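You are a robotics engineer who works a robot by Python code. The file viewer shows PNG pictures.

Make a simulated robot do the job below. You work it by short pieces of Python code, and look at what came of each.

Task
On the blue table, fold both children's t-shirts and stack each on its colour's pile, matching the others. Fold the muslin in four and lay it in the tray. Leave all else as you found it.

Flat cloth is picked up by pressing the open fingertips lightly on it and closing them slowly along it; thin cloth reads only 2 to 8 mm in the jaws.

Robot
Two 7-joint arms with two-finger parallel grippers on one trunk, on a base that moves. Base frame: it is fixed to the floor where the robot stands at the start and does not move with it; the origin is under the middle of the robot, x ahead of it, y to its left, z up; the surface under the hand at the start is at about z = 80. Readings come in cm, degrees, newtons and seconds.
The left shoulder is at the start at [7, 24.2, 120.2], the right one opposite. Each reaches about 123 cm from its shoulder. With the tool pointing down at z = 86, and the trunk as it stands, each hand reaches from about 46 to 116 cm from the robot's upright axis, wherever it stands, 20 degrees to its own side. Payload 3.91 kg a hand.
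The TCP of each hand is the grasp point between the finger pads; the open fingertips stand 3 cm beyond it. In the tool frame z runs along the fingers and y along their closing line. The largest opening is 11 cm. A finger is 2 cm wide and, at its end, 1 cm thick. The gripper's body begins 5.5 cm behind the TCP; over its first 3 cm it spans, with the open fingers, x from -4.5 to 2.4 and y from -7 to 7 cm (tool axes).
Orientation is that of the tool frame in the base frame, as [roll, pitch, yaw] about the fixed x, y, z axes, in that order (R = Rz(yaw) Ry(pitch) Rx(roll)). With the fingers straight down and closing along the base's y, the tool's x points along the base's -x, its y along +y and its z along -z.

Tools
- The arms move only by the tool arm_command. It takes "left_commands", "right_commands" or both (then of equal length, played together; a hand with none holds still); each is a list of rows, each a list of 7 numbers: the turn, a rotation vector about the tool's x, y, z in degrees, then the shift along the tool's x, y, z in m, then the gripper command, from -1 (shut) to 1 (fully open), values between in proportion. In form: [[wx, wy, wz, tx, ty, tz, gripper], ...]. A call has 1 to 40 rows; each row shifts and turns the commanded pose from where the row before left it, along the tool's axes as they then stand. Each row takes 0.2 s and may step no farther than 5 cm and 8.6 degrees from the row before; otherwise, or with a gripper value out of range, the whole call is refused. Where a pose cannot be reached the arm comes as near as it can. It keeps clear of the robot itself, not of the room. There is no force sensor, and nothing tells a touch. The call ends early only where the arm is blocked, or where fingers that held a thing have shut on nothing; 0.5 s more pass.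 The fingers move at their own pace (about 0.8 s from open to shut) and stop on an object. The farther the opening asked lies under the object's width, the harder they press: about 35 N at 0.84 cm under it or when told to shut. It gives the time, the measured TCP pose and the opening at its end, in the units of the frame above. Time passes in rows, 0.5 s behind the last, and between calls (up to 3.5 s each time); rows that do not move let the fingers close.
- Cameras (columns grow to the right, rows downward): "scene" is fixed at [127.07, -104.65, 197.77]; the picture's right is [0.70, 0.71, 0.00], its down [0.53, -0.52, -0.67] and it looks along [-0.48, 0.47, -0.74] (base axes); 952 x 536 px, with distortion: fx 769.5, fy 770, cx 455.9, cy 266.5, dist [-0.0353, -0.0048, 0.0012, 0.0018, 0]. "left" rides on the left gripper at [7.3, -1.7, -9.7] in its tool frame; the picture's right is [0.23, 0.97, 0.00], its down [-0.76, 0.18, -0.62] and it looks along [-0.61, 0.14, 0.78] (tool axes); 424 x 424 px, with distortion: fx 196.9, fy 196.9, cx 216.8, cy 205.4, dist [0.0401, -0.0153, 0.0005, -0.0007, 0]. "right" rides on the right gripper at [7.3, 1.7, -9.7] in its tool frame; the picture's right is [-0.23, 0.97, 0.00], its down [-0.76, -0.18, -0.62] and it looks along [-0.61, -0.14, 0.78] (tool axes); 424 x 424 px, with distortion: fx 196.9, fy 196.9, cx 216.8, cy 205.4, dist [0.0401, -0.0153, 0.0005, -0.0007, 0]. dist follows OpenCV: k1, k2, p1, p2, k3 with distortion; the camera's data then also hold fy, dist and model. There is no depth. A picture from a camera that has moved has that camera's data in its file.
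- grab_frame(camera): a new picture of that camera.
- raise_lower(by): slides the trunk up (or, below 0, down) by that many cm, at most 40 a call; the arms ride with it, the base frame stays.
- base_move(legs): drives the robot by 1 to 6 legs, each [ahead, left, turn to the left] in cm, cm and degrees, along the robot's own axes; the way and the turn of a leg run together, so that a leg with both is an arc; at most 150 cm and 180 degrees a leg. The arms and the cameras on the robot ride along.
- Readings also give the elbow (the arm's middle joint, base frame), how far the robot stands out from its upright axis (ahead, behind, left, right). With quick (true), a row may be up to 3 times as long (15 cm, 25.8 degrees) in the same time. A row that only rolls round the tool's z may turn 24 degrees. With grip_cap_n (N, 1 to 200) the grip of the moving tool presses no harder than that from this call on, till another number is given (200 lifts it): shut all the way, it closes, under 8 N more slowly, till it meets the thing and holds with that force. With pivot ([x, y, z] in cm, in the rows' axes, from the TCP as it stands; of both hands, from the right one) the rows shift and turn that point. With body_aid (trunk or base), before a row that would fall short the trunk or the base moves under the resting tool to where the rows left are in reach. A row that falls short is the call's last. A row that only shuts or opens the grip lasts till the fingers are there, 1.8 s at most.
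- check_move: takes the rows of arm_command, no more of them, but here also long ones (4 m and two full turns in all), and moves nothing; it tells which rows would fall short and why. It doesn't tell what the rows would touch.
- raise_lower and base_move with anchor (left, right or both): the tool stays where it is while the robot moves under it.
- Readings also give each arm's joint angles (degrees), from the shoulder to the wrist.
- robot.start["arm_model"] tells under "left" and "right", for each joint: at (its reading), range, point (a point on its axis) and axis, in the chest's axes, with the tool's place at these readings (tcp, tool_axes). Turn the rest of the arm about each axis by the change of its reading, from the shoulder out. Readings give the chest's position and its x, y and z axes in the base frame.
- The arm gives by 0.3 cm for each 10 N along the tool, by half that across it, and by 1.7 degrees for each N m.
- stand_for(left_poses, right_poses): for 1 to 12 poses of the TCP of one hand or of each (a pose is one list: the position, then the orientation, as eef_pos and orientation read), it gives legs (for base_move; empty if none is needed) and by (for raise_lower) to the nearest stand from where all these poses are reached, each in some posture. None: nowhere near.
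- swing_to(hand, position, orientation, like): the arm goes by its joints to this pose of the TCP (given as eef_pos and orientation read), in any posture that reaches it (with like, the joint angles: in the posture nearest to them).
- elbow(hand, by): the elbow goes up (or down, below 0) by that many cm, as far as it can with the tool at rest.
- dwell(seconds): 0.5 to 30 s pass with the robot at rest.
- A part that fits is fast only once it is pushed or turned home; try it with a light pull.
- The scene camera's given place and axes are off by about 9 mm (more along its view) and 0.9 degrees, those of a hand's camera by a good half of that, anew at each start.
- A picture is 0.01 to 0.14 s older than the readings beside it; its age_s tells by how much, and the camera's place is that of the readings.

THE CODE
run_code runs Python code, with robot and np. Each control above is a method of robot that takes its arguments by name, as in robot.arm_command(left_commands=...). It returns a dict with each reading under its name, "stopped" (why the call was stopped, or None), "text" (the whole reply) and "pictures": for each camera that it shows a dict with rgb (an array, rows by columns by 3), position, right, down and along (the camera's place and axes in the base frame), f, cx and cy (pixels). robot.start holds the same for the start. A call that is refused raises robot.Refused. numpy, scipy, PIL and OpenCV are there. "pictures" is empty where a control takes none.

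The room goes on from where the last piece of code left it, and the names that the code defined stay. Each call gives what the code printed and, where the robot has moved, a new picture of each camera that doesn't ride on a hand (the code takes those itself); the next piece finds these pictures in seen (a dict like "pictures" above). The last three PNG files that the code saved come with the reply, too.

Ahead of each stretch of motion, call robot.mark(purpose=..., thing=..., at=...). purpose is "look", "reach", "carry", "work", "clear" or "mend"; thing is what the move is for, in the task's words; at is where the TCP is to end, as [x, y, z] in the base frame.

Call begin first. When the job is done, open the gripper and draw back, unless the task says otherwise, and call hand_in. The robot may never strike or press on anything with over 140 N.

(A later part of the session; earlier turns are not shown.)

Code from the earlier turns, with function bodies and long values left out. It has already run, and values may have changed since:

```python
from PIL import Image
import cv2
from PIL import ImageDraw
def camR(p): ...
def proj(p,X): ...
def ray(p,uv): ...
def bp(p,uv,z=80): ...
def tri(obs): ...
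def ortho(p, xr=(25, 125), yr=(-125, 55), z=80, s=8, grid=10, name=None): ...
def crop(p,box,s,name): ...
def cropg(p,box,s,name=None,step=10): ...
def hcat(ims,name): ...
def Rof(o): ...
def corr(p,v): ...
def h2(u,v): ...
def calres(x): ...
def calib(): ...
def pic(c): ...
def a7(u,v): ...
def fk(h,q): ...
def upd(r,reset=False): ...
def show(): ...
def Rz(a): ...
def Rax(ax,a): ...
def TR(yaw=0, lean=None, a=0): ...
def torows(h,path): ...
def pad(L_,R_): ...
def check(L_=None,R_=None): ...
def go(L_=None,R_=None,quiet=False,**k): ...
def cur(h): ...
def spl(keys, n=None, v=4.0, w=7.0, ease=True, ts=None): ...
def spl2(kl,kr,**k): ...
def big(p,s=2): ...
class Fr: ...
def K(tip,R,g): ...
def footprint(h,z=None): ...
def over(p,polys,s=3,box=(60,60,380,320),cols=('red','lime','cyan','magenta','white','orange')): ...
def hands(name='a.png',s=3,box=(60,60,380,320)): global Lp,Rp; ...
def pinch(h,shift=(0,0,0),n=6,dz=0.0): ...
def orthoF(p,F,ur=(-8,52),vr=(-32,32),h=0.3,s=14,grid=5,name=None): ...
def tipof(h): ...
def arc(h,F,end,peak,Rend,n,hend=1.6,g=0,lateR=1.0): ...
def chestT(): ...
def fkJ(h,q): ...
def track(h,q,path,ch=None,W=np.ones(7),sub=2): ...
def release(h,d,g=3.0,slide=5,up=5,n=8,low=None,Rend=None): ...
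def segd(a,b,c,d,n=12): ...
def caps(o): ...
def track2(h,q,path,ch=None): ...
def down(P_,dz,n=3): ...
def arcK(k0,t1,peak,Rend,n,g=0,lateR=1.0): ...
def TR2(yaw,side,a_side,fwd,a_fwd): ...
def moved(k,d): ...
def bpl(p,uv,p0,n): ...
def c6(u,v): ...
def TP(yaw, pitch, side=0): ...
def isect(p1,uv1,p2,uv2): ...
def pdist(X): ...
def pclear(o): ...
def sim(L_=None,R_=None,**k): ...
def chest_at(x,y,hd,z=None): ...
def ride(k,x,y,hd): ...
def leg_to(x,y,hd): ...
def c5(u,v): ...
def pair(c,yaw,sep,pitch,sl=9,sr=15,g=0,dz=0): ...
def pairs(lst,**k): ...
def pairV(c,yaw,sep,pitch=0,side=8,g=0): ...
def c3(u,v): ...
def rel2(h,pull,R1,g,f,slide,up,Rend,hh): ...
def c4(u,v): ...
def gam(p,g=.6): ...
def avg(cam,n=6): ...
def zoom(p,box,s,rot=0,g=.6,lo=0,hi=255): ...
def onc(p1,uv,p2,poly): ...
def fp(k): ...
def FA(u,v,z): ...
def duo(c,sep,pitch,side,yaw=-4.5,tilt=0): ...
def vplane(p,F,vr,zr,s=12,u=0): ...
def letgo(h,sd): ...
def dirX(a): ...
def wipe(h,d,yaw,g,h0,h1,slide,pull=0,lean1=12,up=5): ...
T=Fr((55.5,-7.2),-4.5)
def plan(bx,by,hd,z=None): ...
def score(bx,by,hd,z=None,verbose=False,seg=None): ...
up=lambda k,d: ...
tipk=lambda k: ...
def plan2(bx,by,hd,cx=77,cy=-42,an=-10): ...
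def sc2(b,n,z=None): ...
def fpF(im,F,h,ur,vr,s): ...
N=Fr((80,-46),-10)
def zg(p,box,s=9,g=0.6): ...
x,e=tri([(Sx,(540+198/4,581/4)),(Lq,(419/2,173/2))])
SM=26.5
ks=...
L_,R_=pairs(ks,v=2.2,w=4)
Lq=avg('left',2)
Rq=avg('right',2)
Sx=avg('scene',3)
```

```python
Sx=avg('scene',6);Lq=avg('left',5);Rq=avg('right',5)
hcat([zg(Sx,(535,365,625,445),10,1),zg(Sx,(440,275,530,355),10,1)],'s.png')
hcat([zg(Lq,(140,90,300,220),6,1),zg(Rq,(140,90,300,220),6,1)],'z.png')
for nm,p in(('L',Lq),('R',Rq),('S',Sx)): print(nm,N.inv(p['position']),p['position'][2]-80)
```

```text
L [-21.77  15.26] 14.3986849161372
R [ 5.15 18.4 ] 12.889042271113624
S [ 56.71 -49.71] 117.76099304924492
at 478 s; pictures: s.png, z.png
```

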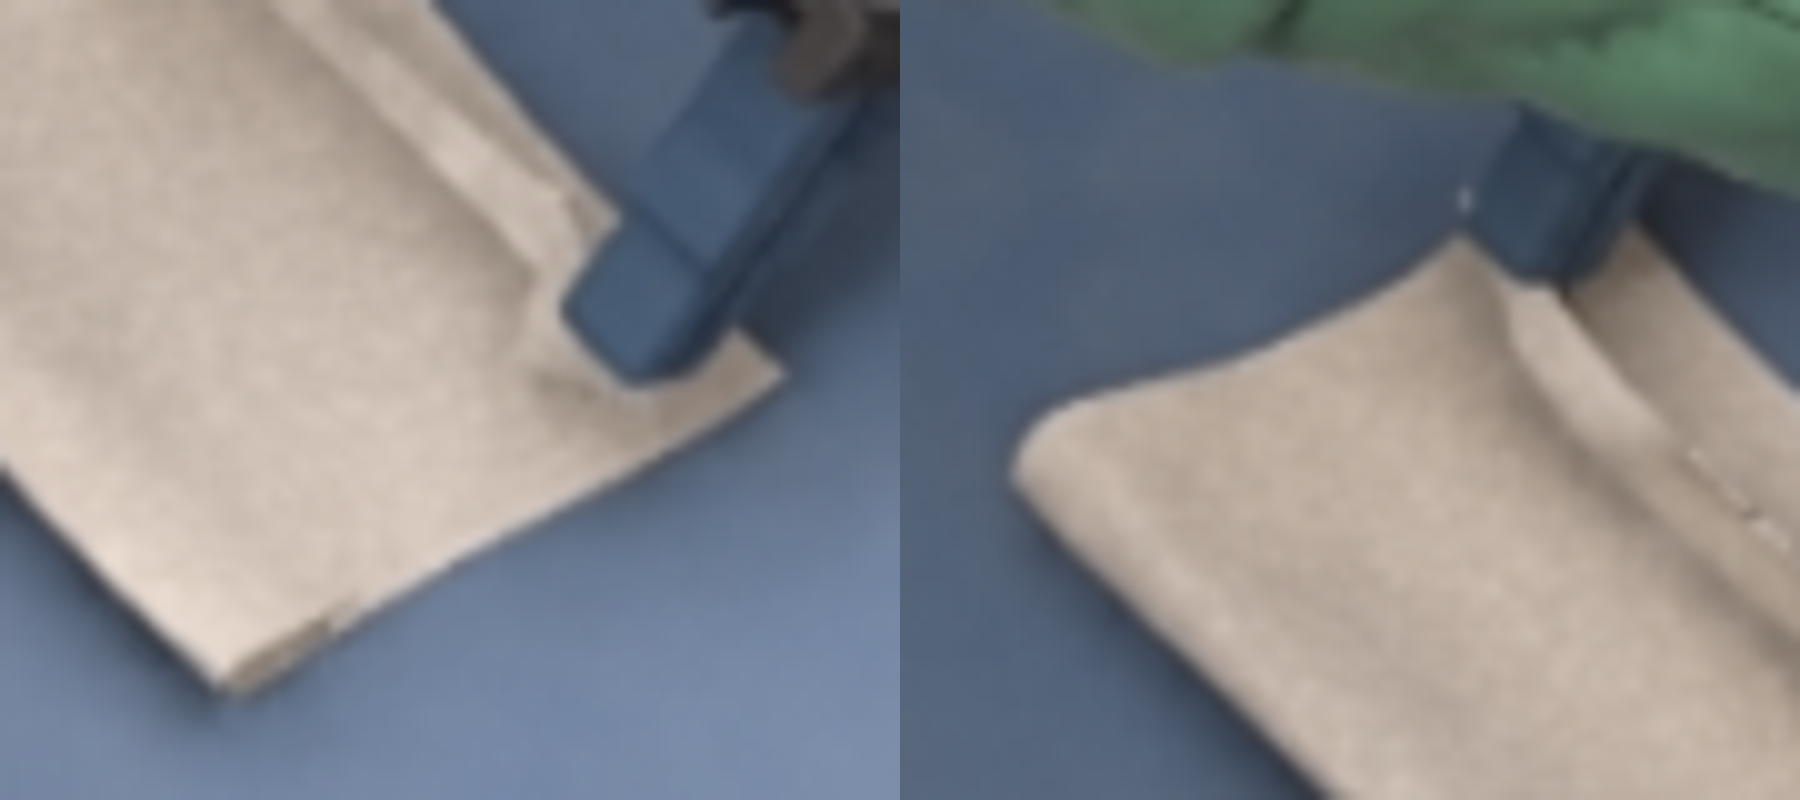

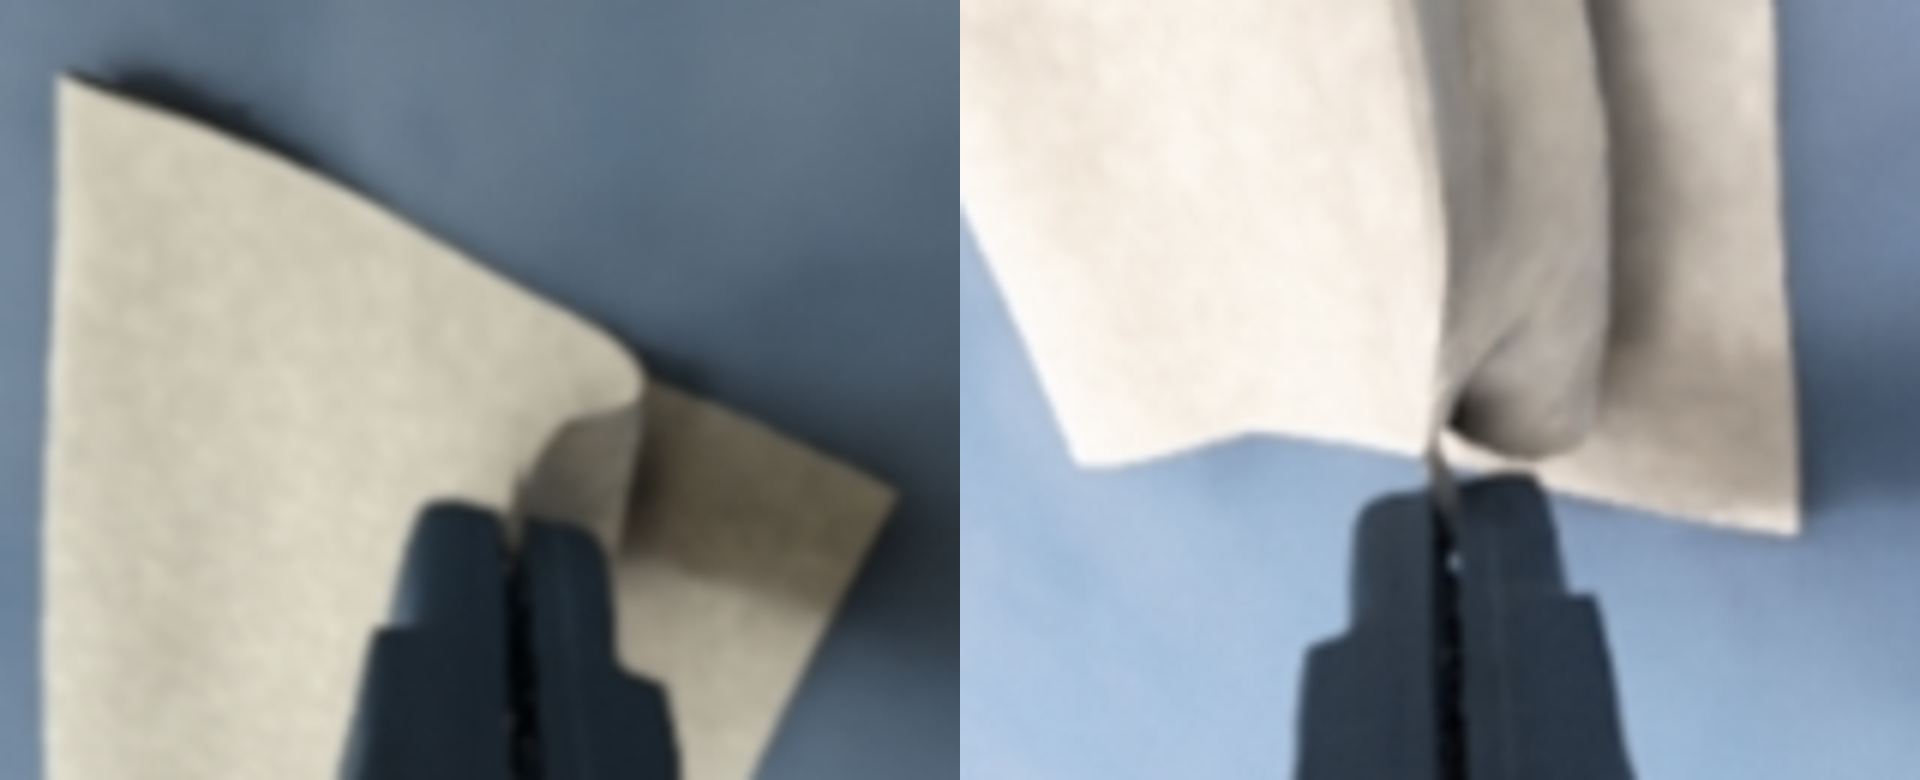

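```python
def T3(obs):
    x,e=tri(obs); return np.round(N.inv(x),2),round(x[2]-80,2),np.round(e,2)
sR=lambda x,y:(535+x/10-.5,365+y/10-.5); sL=lambda x,y:(440+(x-900)/10-.5,275+y/10-.5)
hL=lambda x,y:(140+x/6-.5,90+y/6-.5); hR=lambda x,y:(140+(x-960)/6-.5,90+y/6-.5)
print('bottom far corner',T3([(Sx,sR(785,374)),(Rq,hR(1800,535))]))
print('bottom near corner',T3([(Sx,sL(1635,195)),(Lq,hL(900,490))]))
for s in [(222,685),(215,670),(250,655)]: print('fold far',T3([(Sx,sR(*s)),(Rq,hR(1080,462))]))
for s in [(1012,470),(1030,430),(1060,405)]: print('fold near',T3([(Sx,sL(*s)),(Lq,hL(60,72))]))
print('curl near',T3([(Sx,sL(1462,232)),(Lq,hL(640,375))]))
for h in (0.2,1,1.5): print(h,'R',N.inv(bp(Rq,hR(1080,462),80+h)),'L',N.inv(bp(Lq,hL(60,72),80+h)),'S far',N.inv(bp(Sx,sR(222,688),80+h)),'S near',N.inv(bp(Sx,sL(1012,475),80+h)))
print(N.inv(bp(Sx,sR(785,374),80.2)),N.inv(bp(Rq,hR(1800,535),80.2)),N.inv(bp(Lq,hL(900,490),80.2)))
```

```text
bottom far corner (array([13.97, 13.74]), np.float64(0.24), array([0.01, 0.01]))
bottom near corner (array([-15.91,  14.13]), np.float64(-0.15), array([0.36, 0.36]))
fold far (array([13.45,  1.21]), np.float64(1.32), array([0.02, 0.02]))
fold far (array([13.3,  1.3]), np.float64(1.42), array([0.12, 0.12]))
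fold far (array([13.31,  1.77]), np.float64(1.65), array([0.1, 0.1]))
fold near (array([-16.69,   0.19]), np.float64(0.58), array([0.01, 0.01]))
fold near (array([-16.91,   0.78]), np.float64(1.14), array([0.03, 0.03]))
fold near (array([-16.96,   1.35]), np.float64(1.55), array([0.11, 0.11]))
curl near (array([-16.38,  10.55]), np.float64(0.8), array([0.05, 0.05]))
0.2 R [14.27 -0.44] L [-16.54  -0.22] S far [13.07  1.66] S near [-16.85   0.27]
1 R [13.7   0.74] L [-16.84   0.65] S far [13.36  1.31] S near [-16.35  -0.07]
1.5 R [13.34  1.49] L [-17.02   1.2 ] S far [13.55  1.09] S near [-16.03  -0.28]
[13.96 13.77] [13.99 13.71] [-16.25  13.87]
at 478 s; pictures: none, as the robot has not moved
```

```python
ks=[pair(N(-0.6,7,8),80,27,25,0,0),pair(N(-0.6,1,12),80,27,12,0,0),pair(N(-0.6,-4.5,12.2),80,27,2,0,0),pair(N(-0.6,-3.6,9.7),80,27,4,0,0),pair(N(-0.6,1,6.3),80,27,17,0,0),pair(N(-0.6,4.8,3.6),80,27,29,0,0),pair(N(-0.6,7.5,2.1),80,27,37,0,0)]
L_,R_=pairs(ks,v=2.0,w=4); print(len(L_)); sim(L_,R_)
robot.mark(purpose="mend",thing="lay the muslin's first fold again, edge to edge",at=[float(x) for x in ks[-1][0][0]])
go(L_,R_)
def look3(F=N,ur=(-22,22),vr=(-10,22),h=0.6,s=19):
    global Lq,Rq,Sx
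    Lq=avg('left',3);Rq=avg('right',3);Sx=avg('scene',4)
    hcat([zg(Lq,(120,70,320,230),4,1),zg(Rq,(120,70,320,230),4,1)],'z.png')
    hcat([orthoF(p,F,ur,vr,h,s,grid=2) for p in(Sx,Lq,Rq)],'o.png')
look3()
hcat([zg(Sx,(525,365,625,455),9,1),zg(Sx,(430,275,530,365),9,1)],'s.png')
```

```text
25
min clearance 10.0 (parts 1,1) at row 12
L elbow min z 108.6 at [ 44.12  18.94 108.63] end [ 44.12  18.94 108.63] miss 0.0 
   qmin [  77.    1. -104.   92.   94.  -74.   42.] qmax [ 96.  24. -96.  98. 103. -53.  68.] qend [ 77.  23. -96.  95. 103. -53.  42.]
R elbow min z 120.4 at [ 62.1  -57.93 120.36] end [ 62.1  -57.93 120.36] miss 0.0 
   qmin [  91.   16. -123.   56.  -90.   77. -126.] qmax [  99.   45. -111.   80.  -83.   96. -120.] qend [  91.   17. -123.   57.  -90.   96. -121.]
pillar clearance 20.6 at row 0
left [67.67, -34.41, 84.32] [-143.1, 0.1, 170.1] err [-0.06 -0.02 -0.18] [ 0.08 -0.12  0.1 ] gap 0.17 
   q [76.9, 23.7, -95.8, 96.9, 102.3, -52.2, 43.0] elb [43.6, 19.2, 109.4]
right [94.29, -38.98, 84.41] [-143.0, 0.2, 170.0] err [-0.03  0.1  -0.09] [-0.03 -0.2   0.  ] gap 0.15 
   q [92.4, 17.6, -122.7, 59.4, -89.8, 95.8, -118.7] elb [61.8, -59.1, 121.4]
t 483.1 base [-4.01, -33.6, 11.1] chest [-2.42, -33.25, 121.2] stopped None
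at 483 s; pictures: scene, z.png, o.png, s.png
```

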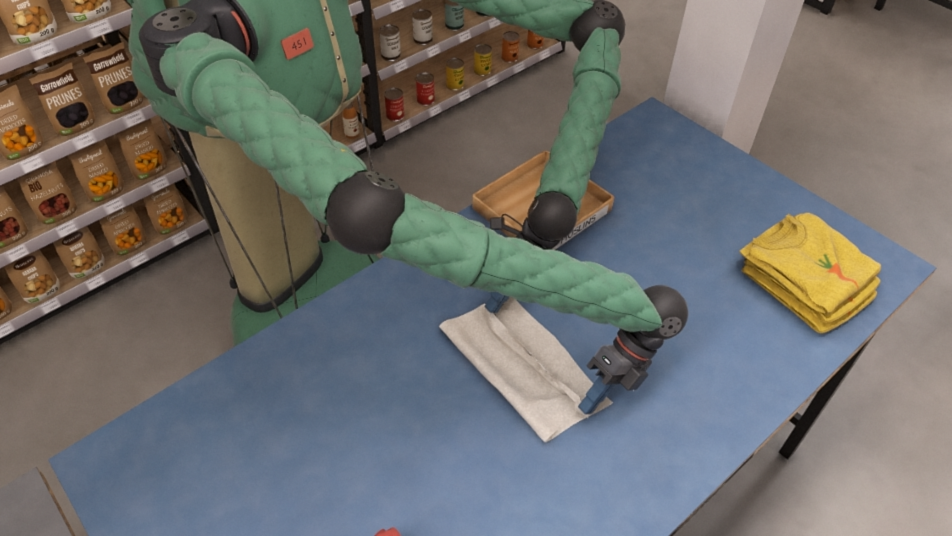

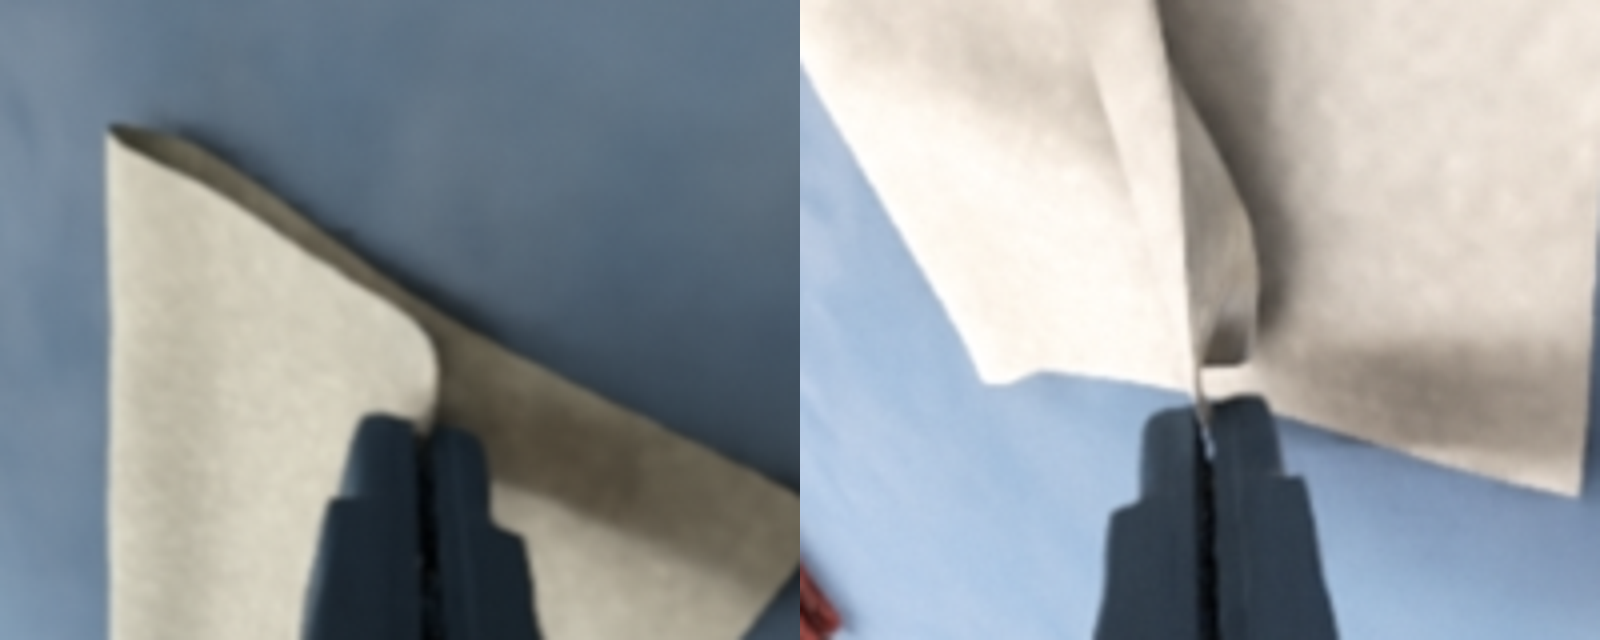

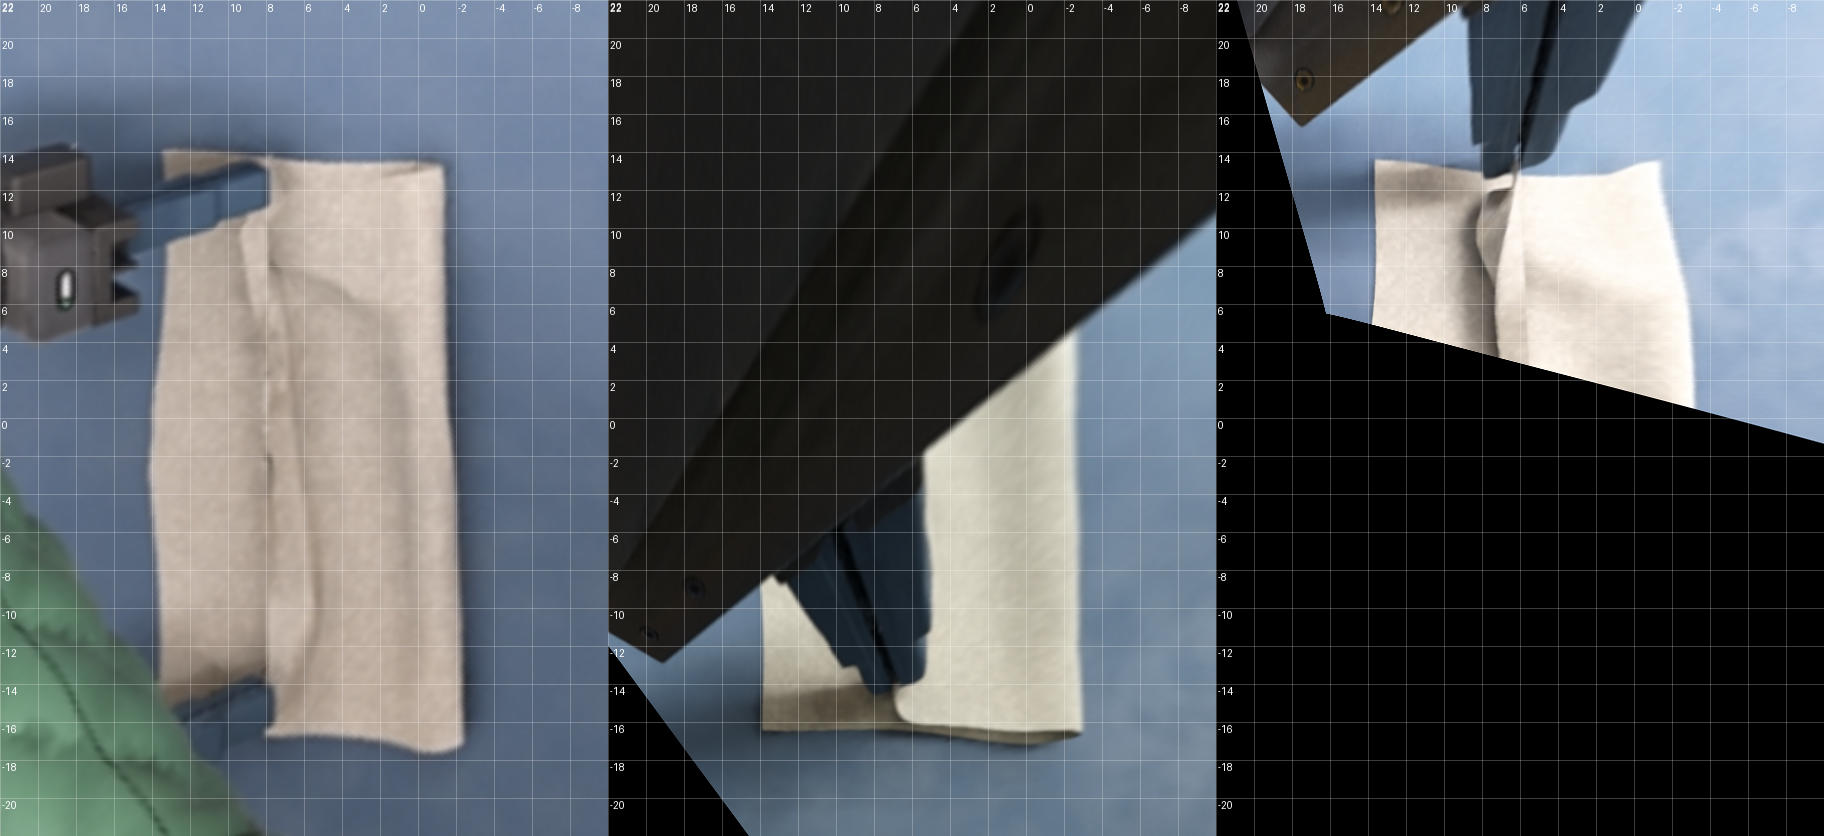

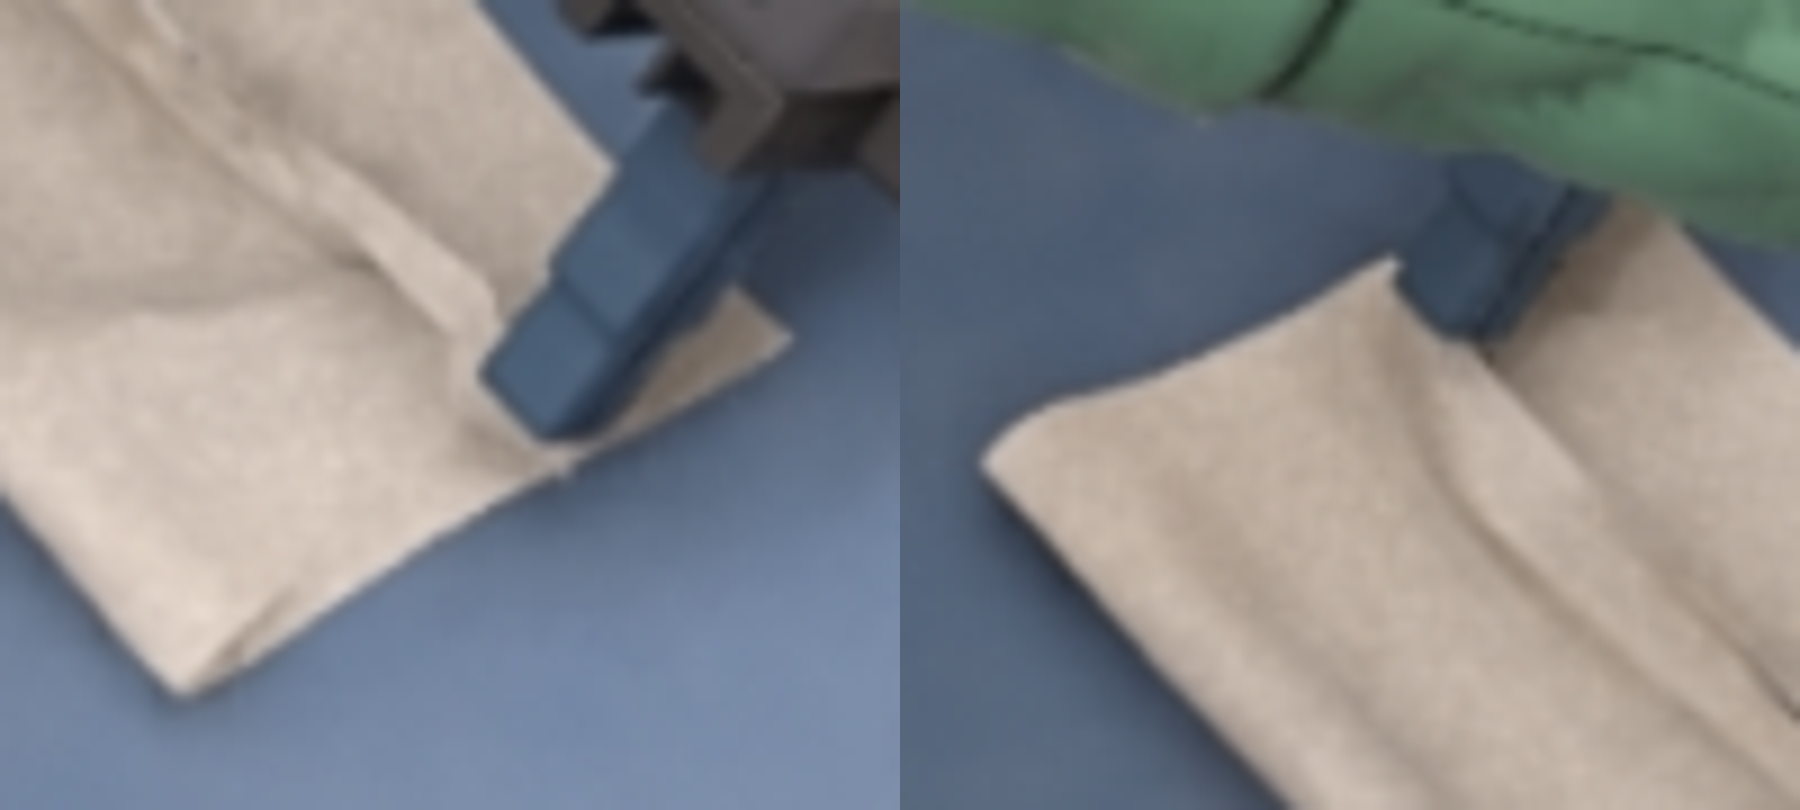

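```python
kl=K(N(-14.2,10.4,1.4),TP(80,42,0),0); kr=K(N(13.3,9.1,1.35),TP(80,42,0),0)
robot.mark(purpose="work",thing="fold the muslin in half",at=[float(x) for x in kl[0]])
L_,R_=pairs([(kl,kr)],n=4); go(L_,R_)
look3()
hcat([zg(Sx,(525,365,625,455),9,1),zg(Sx,(430,275,530,365),9,1)],'s.png')
```

```text
left [68.21, -31.14, 83.41] [-137.8, 0.2, 170.3] err [ 0.04  0.18 -0.22] [-0.23 -0.16  0.3 ] gap 0.17 
   q [73.2, 27.2, -92.4, 96.2, 106.5, -51.7, 35.8] elb [41.0, 21.8, 106.7]
right [94.98, -37.18, 83.5] [-137.9, 0.1, 169.8] err [-0.05  0.19 -0.08] [-0.12 -0.08 -0.2 ] gap 0.15 
   q [90.6, 13.1, -124.2, 53.1, -90.3, 99.2, -120.4] elb [61.8, -54.9, 119.7]
t 484.3 base [-4.01, -33.6, 11.1] chest [-2.41, -33.15, 121.2] stopped None
at 484 s; pictures: scene, z.png, o.png, s.png
```

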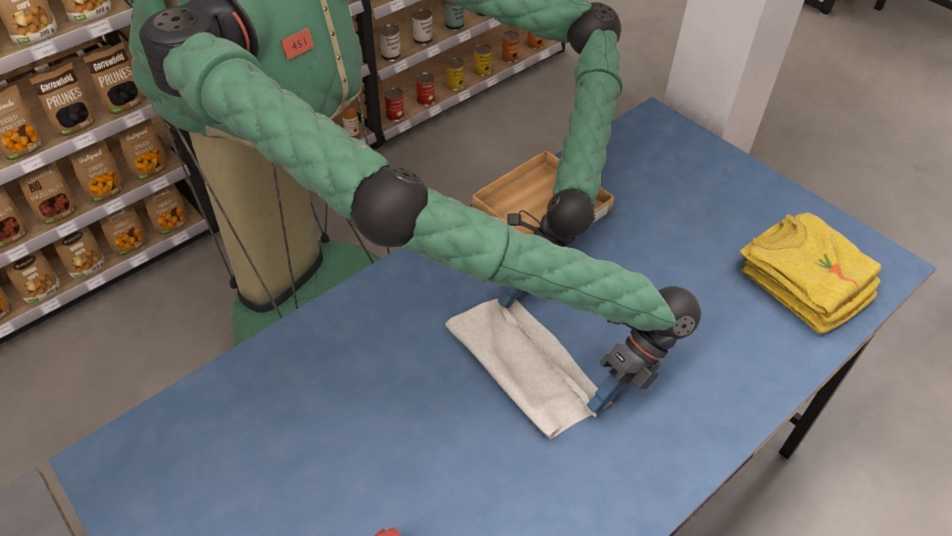

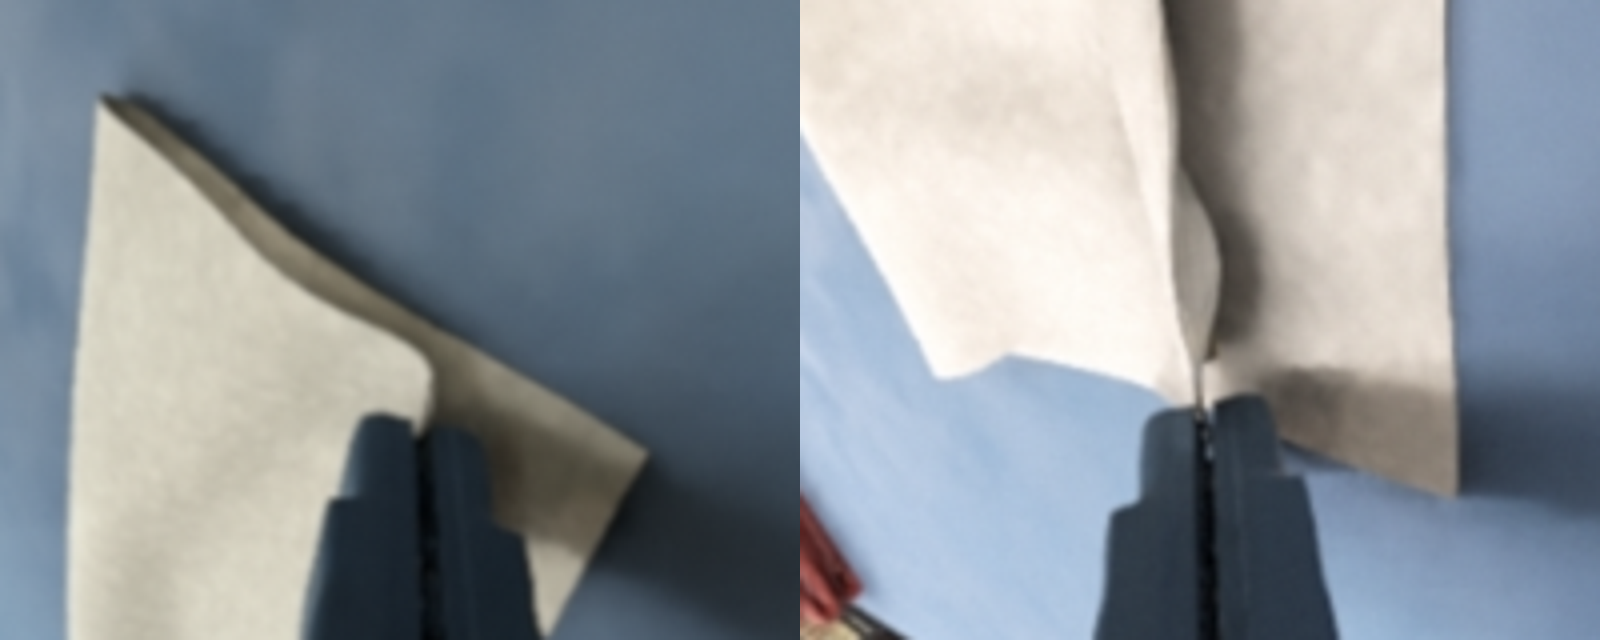

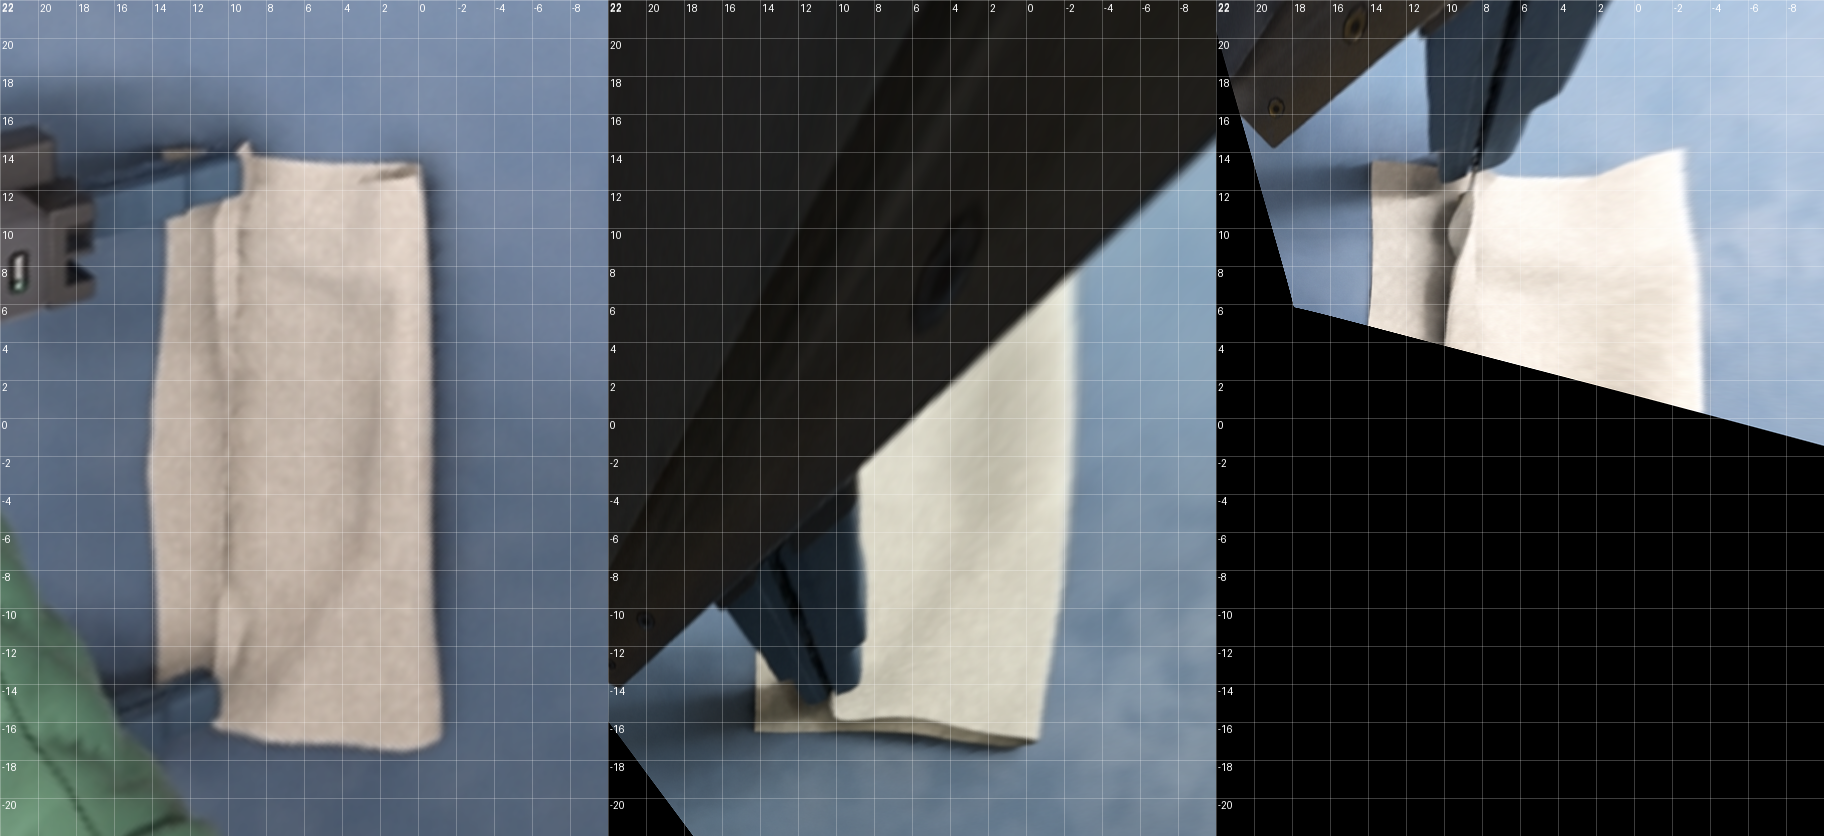

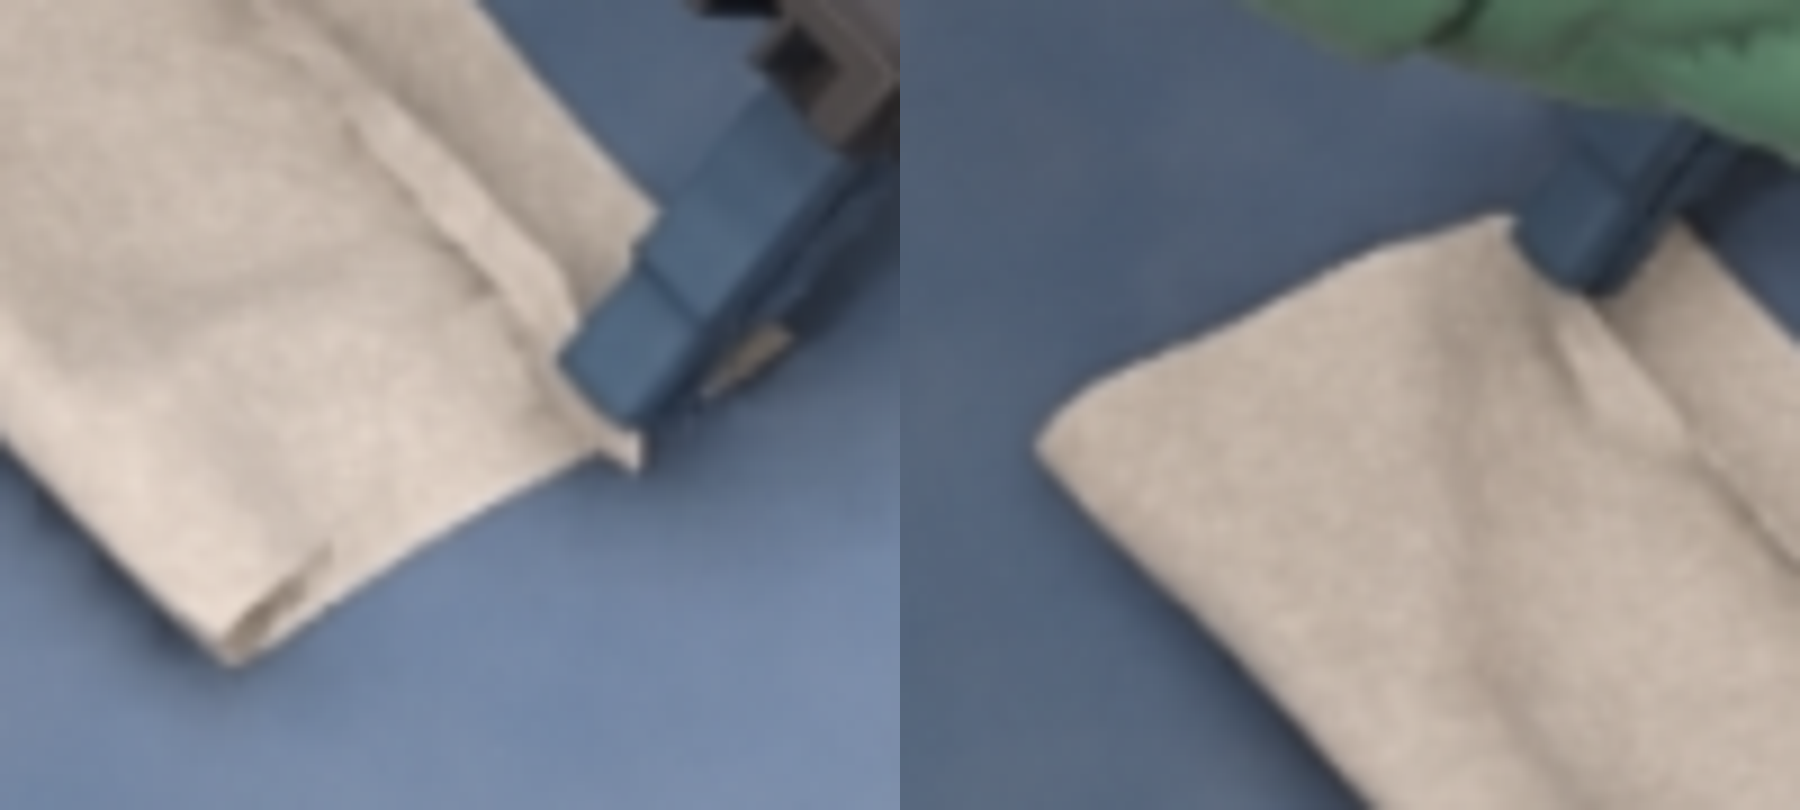

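```python
def rel3(h,d,g,slide,up_,Rend,f=0.8,n=7):
    p,R,_=cur(h); t=tipof(h); yv=R[:,1]*np.sign(R[2,1]); t1=t+yv*(g-.3)/2*f
    out=[K(t+(t1-t)*.4,R,g*.45),K(t+(t1-t)*.8,R,g*.85),K(t1,R,g),K(t1,R,g)]
    return out+spl([K(t1,R,g),K(t1+d*slide+[0,0,.4],R,g),K(t1+d*(slide+1.5)+[0,0,up_],Rend,g)],n=n)
L_=rel3('left',N.v,4,3.8,7,TP(74,28,0),f=0.9); R_=rel3('right',N.v,4,4.5,7,TP(74,28,0),f=0.9)
sim(L_,R_)
# clearance of the left hand body from the tray
def bodypts(k):
    p,R,_=k; return np.array([p+R@np.array([a,b,c]) for a in(-4.5,2.4) for b in(-7,0,7) for c in(-5.5,-8.5)]+[p+R@np.array([9.5,b,-9]) for b in(-4,4)])
def traygap(P_):
    m=99
    for k in P_:
        for x in bodypts(k):
            uv=T.inv(x); d=np.r_[abs(uv[0])-10.6,abs(uv[1])-11.6,x[2]-84.1]; m=min(m,np.linalg.norm(np.maximum(d,0))+min(d.max(),0))
    return m
print('tray gap',traygap(L_))
robot.mark(purpose="clear",thing="muslin folded in half",at=[float(x) for x in L_[-1][0]])
go(L_,R_)
look3()
hcat([zg(Sx,(525,365,625,455),9,1),zg(Sx,(430,275,530,365),9,1)],'s.png')
```

```text
min clearance 11.0 (parts 2,4) at row 6
L elbow min z 106.3 at [ 42.    21.2  106.31] end [ 43.67  21.85 115.18] miss 0.0 
   qmin [ 73.  25. -95.  95. 105. -65.  34.] qmax [ 84.  28. -92.  97. 109. -53.  38.] qend [ 84.  26. -95.  97. 105. -65.  38.]
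R elbow min z 118.7 at [ 61.94 -51.41 118.69] end [ 62.12 -56.14 123.25] miss 0.0 
   qmin [  90.   10. -124.   47.  -90.   97. -123.] qmax [  94.   15. -117.   53.  -84.  100. -118.] qend [  94.   15. -117.   53.  -84.   97. -118.]
pillar clearance 18.5 at row 6
tray gap 2.6067554509231075
left [68.84, -27.83, 91.97] [-151.7, 0.0, 164.3] err [-0.08  0.11 -0.19] [-0.29  0.08  0.3 ] gap 3.97 
   q [84.3, 27.4, -94.2, 99.1, 104.8, -64.5, 39.6] elb [42.8, 22.3, 115.2]
right [95.91, -33.18, 92.07] [-152.1, 0.2, 164.0] err [ 0.02  0.12 -0.04] [ 0.04 -0.22  0.  ] gap 3.97 
   q [95.4, 16.4, -115.9, 56.6, -84.4, 97.4, -115.4] elb [61.7, -57.8, 123.8]
t 487.3 base [-4.01, -33.6, 11.1] chest [-2.37, -33.16, 120.32] stopped None
at 487 s; pictures: scene, z.png, o.png, s.png
```

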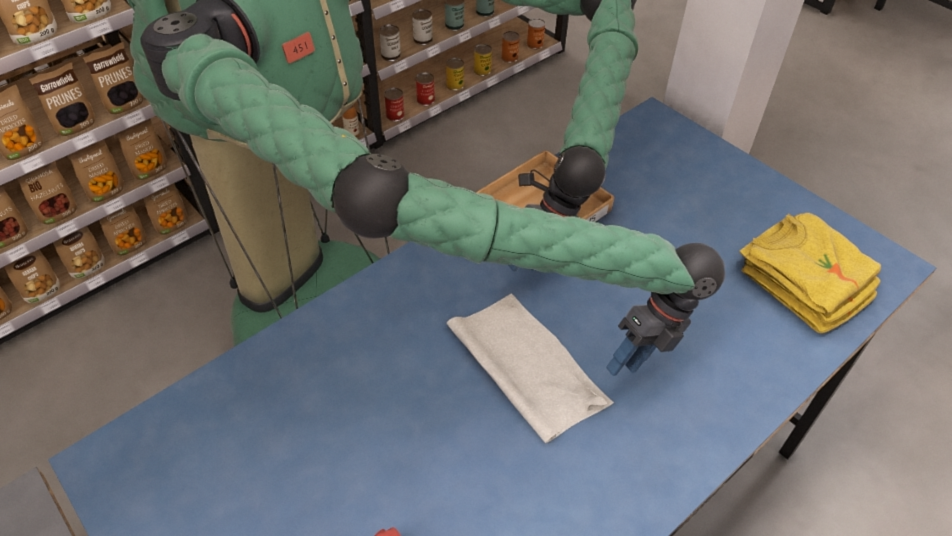

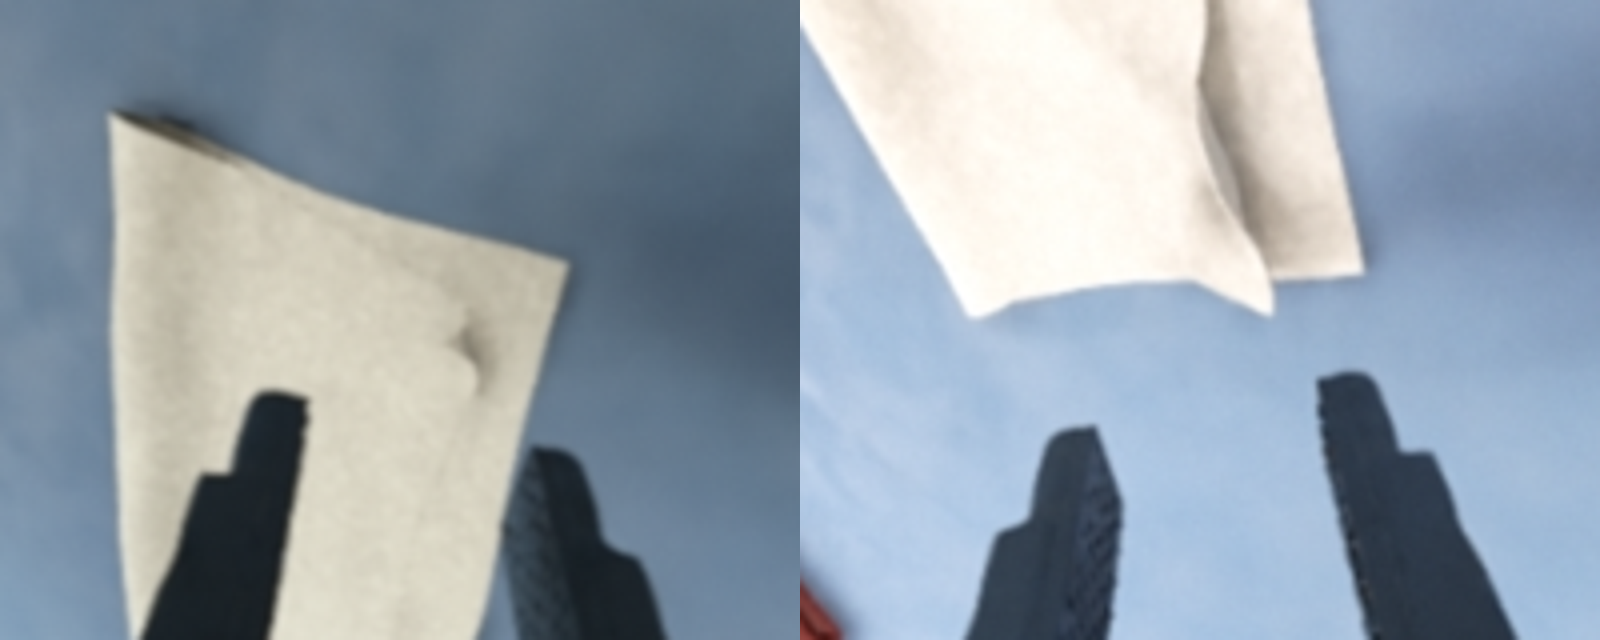

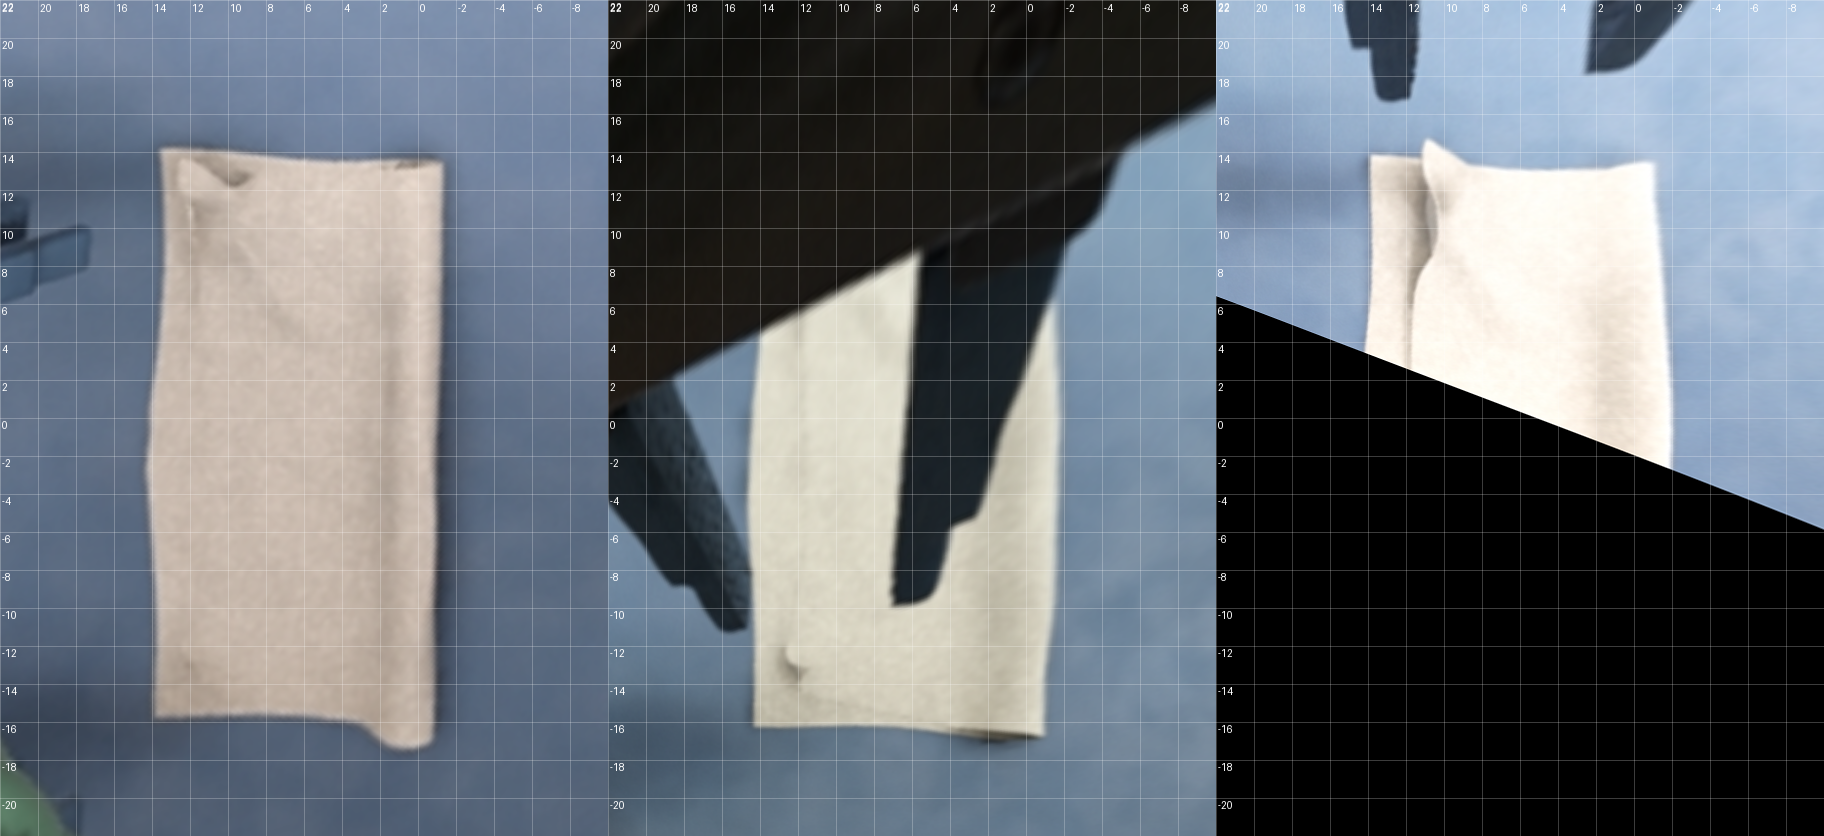

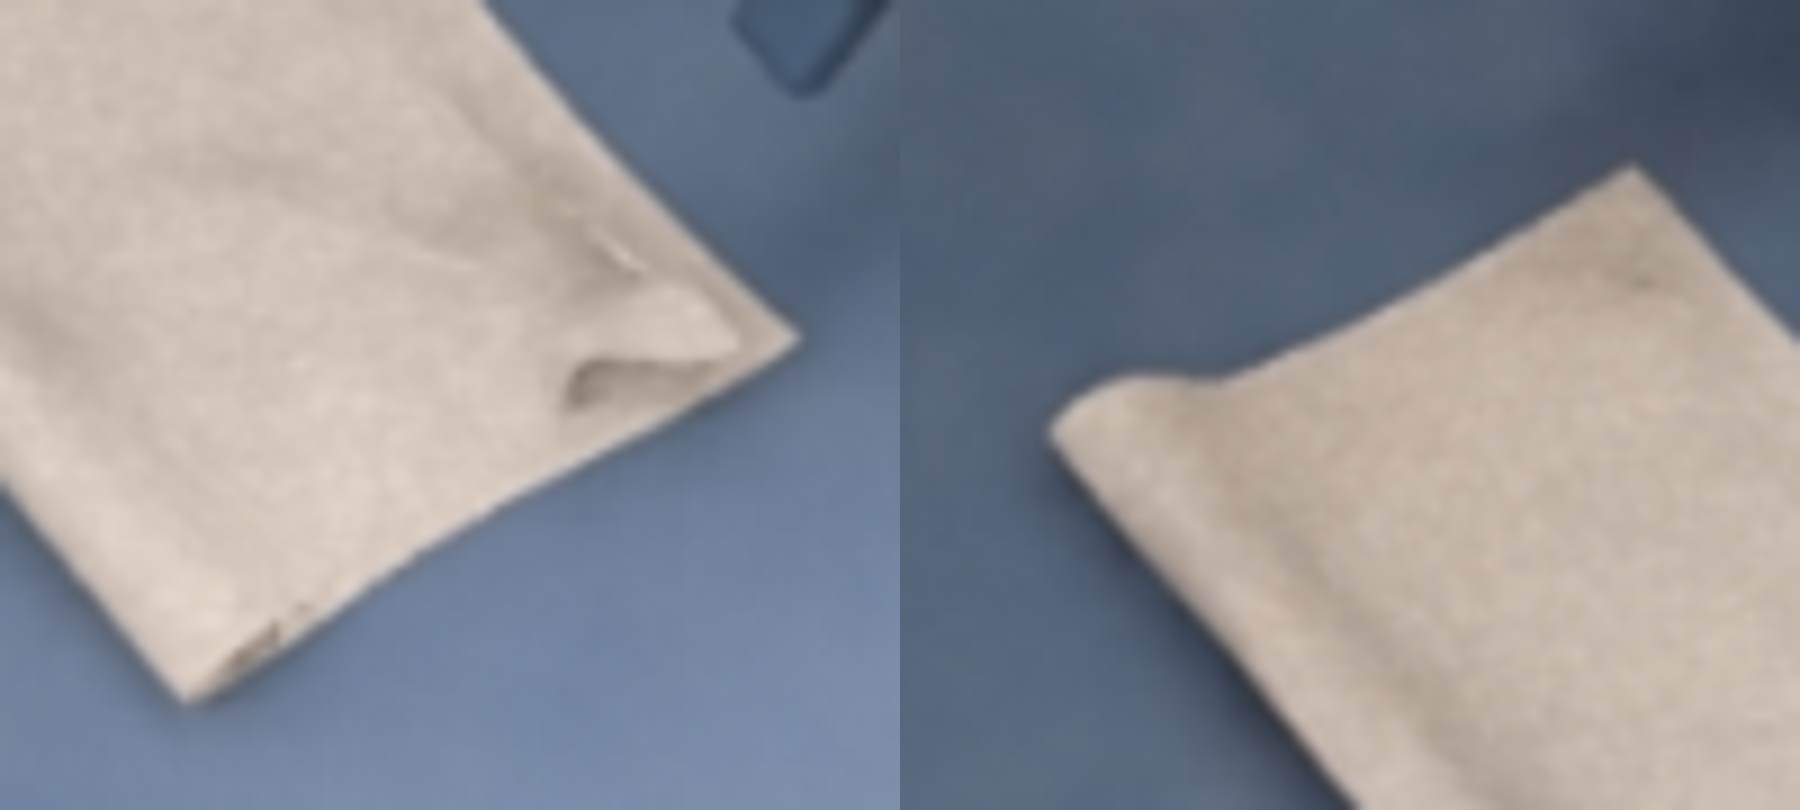

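```python
Lq=avg('left',10);Rq=avg('right',10);Sx=avg('scene',10)
def enh(im,sig=25,gain=6):
    a=np.asarray(im).astype(np.float32).mean(2); m=(np.asarray(im)[...,0].astype(int)>np.asarray(im)[...,2].astype(int)-3)&(a>90)
    bl=cv2.GaussianBlur(a*m,(0,0),sig)/np.maximum(cv2.GaussianBlur(m.astype(np.float32),(0,0),sig),1e-3)
    return Image.fromarray(np.where(m,np.clip(150+gain*(cv2.GaussianBlur(a,(0,0),1.5)-bl),0,255),30).astype(np.uint8)).convert('RGB')
def oe(p,F,ur,vr,h,s,gain=6):
    im=enh(orthoF(p,F,ur,vr,h,s,grid=1000),40,gain); d=ImageDraw.Draw(im,'RGBA')
    for x in range(int(np.ceil(ur[0]/2)*2),int(ur[1])+1,2): d.line([(0,(ur[1]-x)*s),(12,(ur[1]-x)*s)],fill='yellow'); d.text((14,(ur[1]-x)*s-5),str(x),fill='yellow')
    for y in range(int(np.ceil(vr[0]/2)*2),int(vr[1])+1,2): d.line([((vr[1]-y)*s,0),((vr[1]-y)*s,12)],fill='yellow'); d.text(((vr[1]-y)*s-4,14),str(y),fill='yellow')
    return im
hcat([oe(p,N,(-19,17),(-4,17),0.5,28) for p in(Sx,Lq,Rq)],'o.png')
hcat([enh(zg(Lq,(190,115,280,205),10,1),60,5),enh(zg(Rq,(185,70,275,160),10,1),60,3)],'z.png')
```

```text
at 487 s; pictures: o.png, z.png
```

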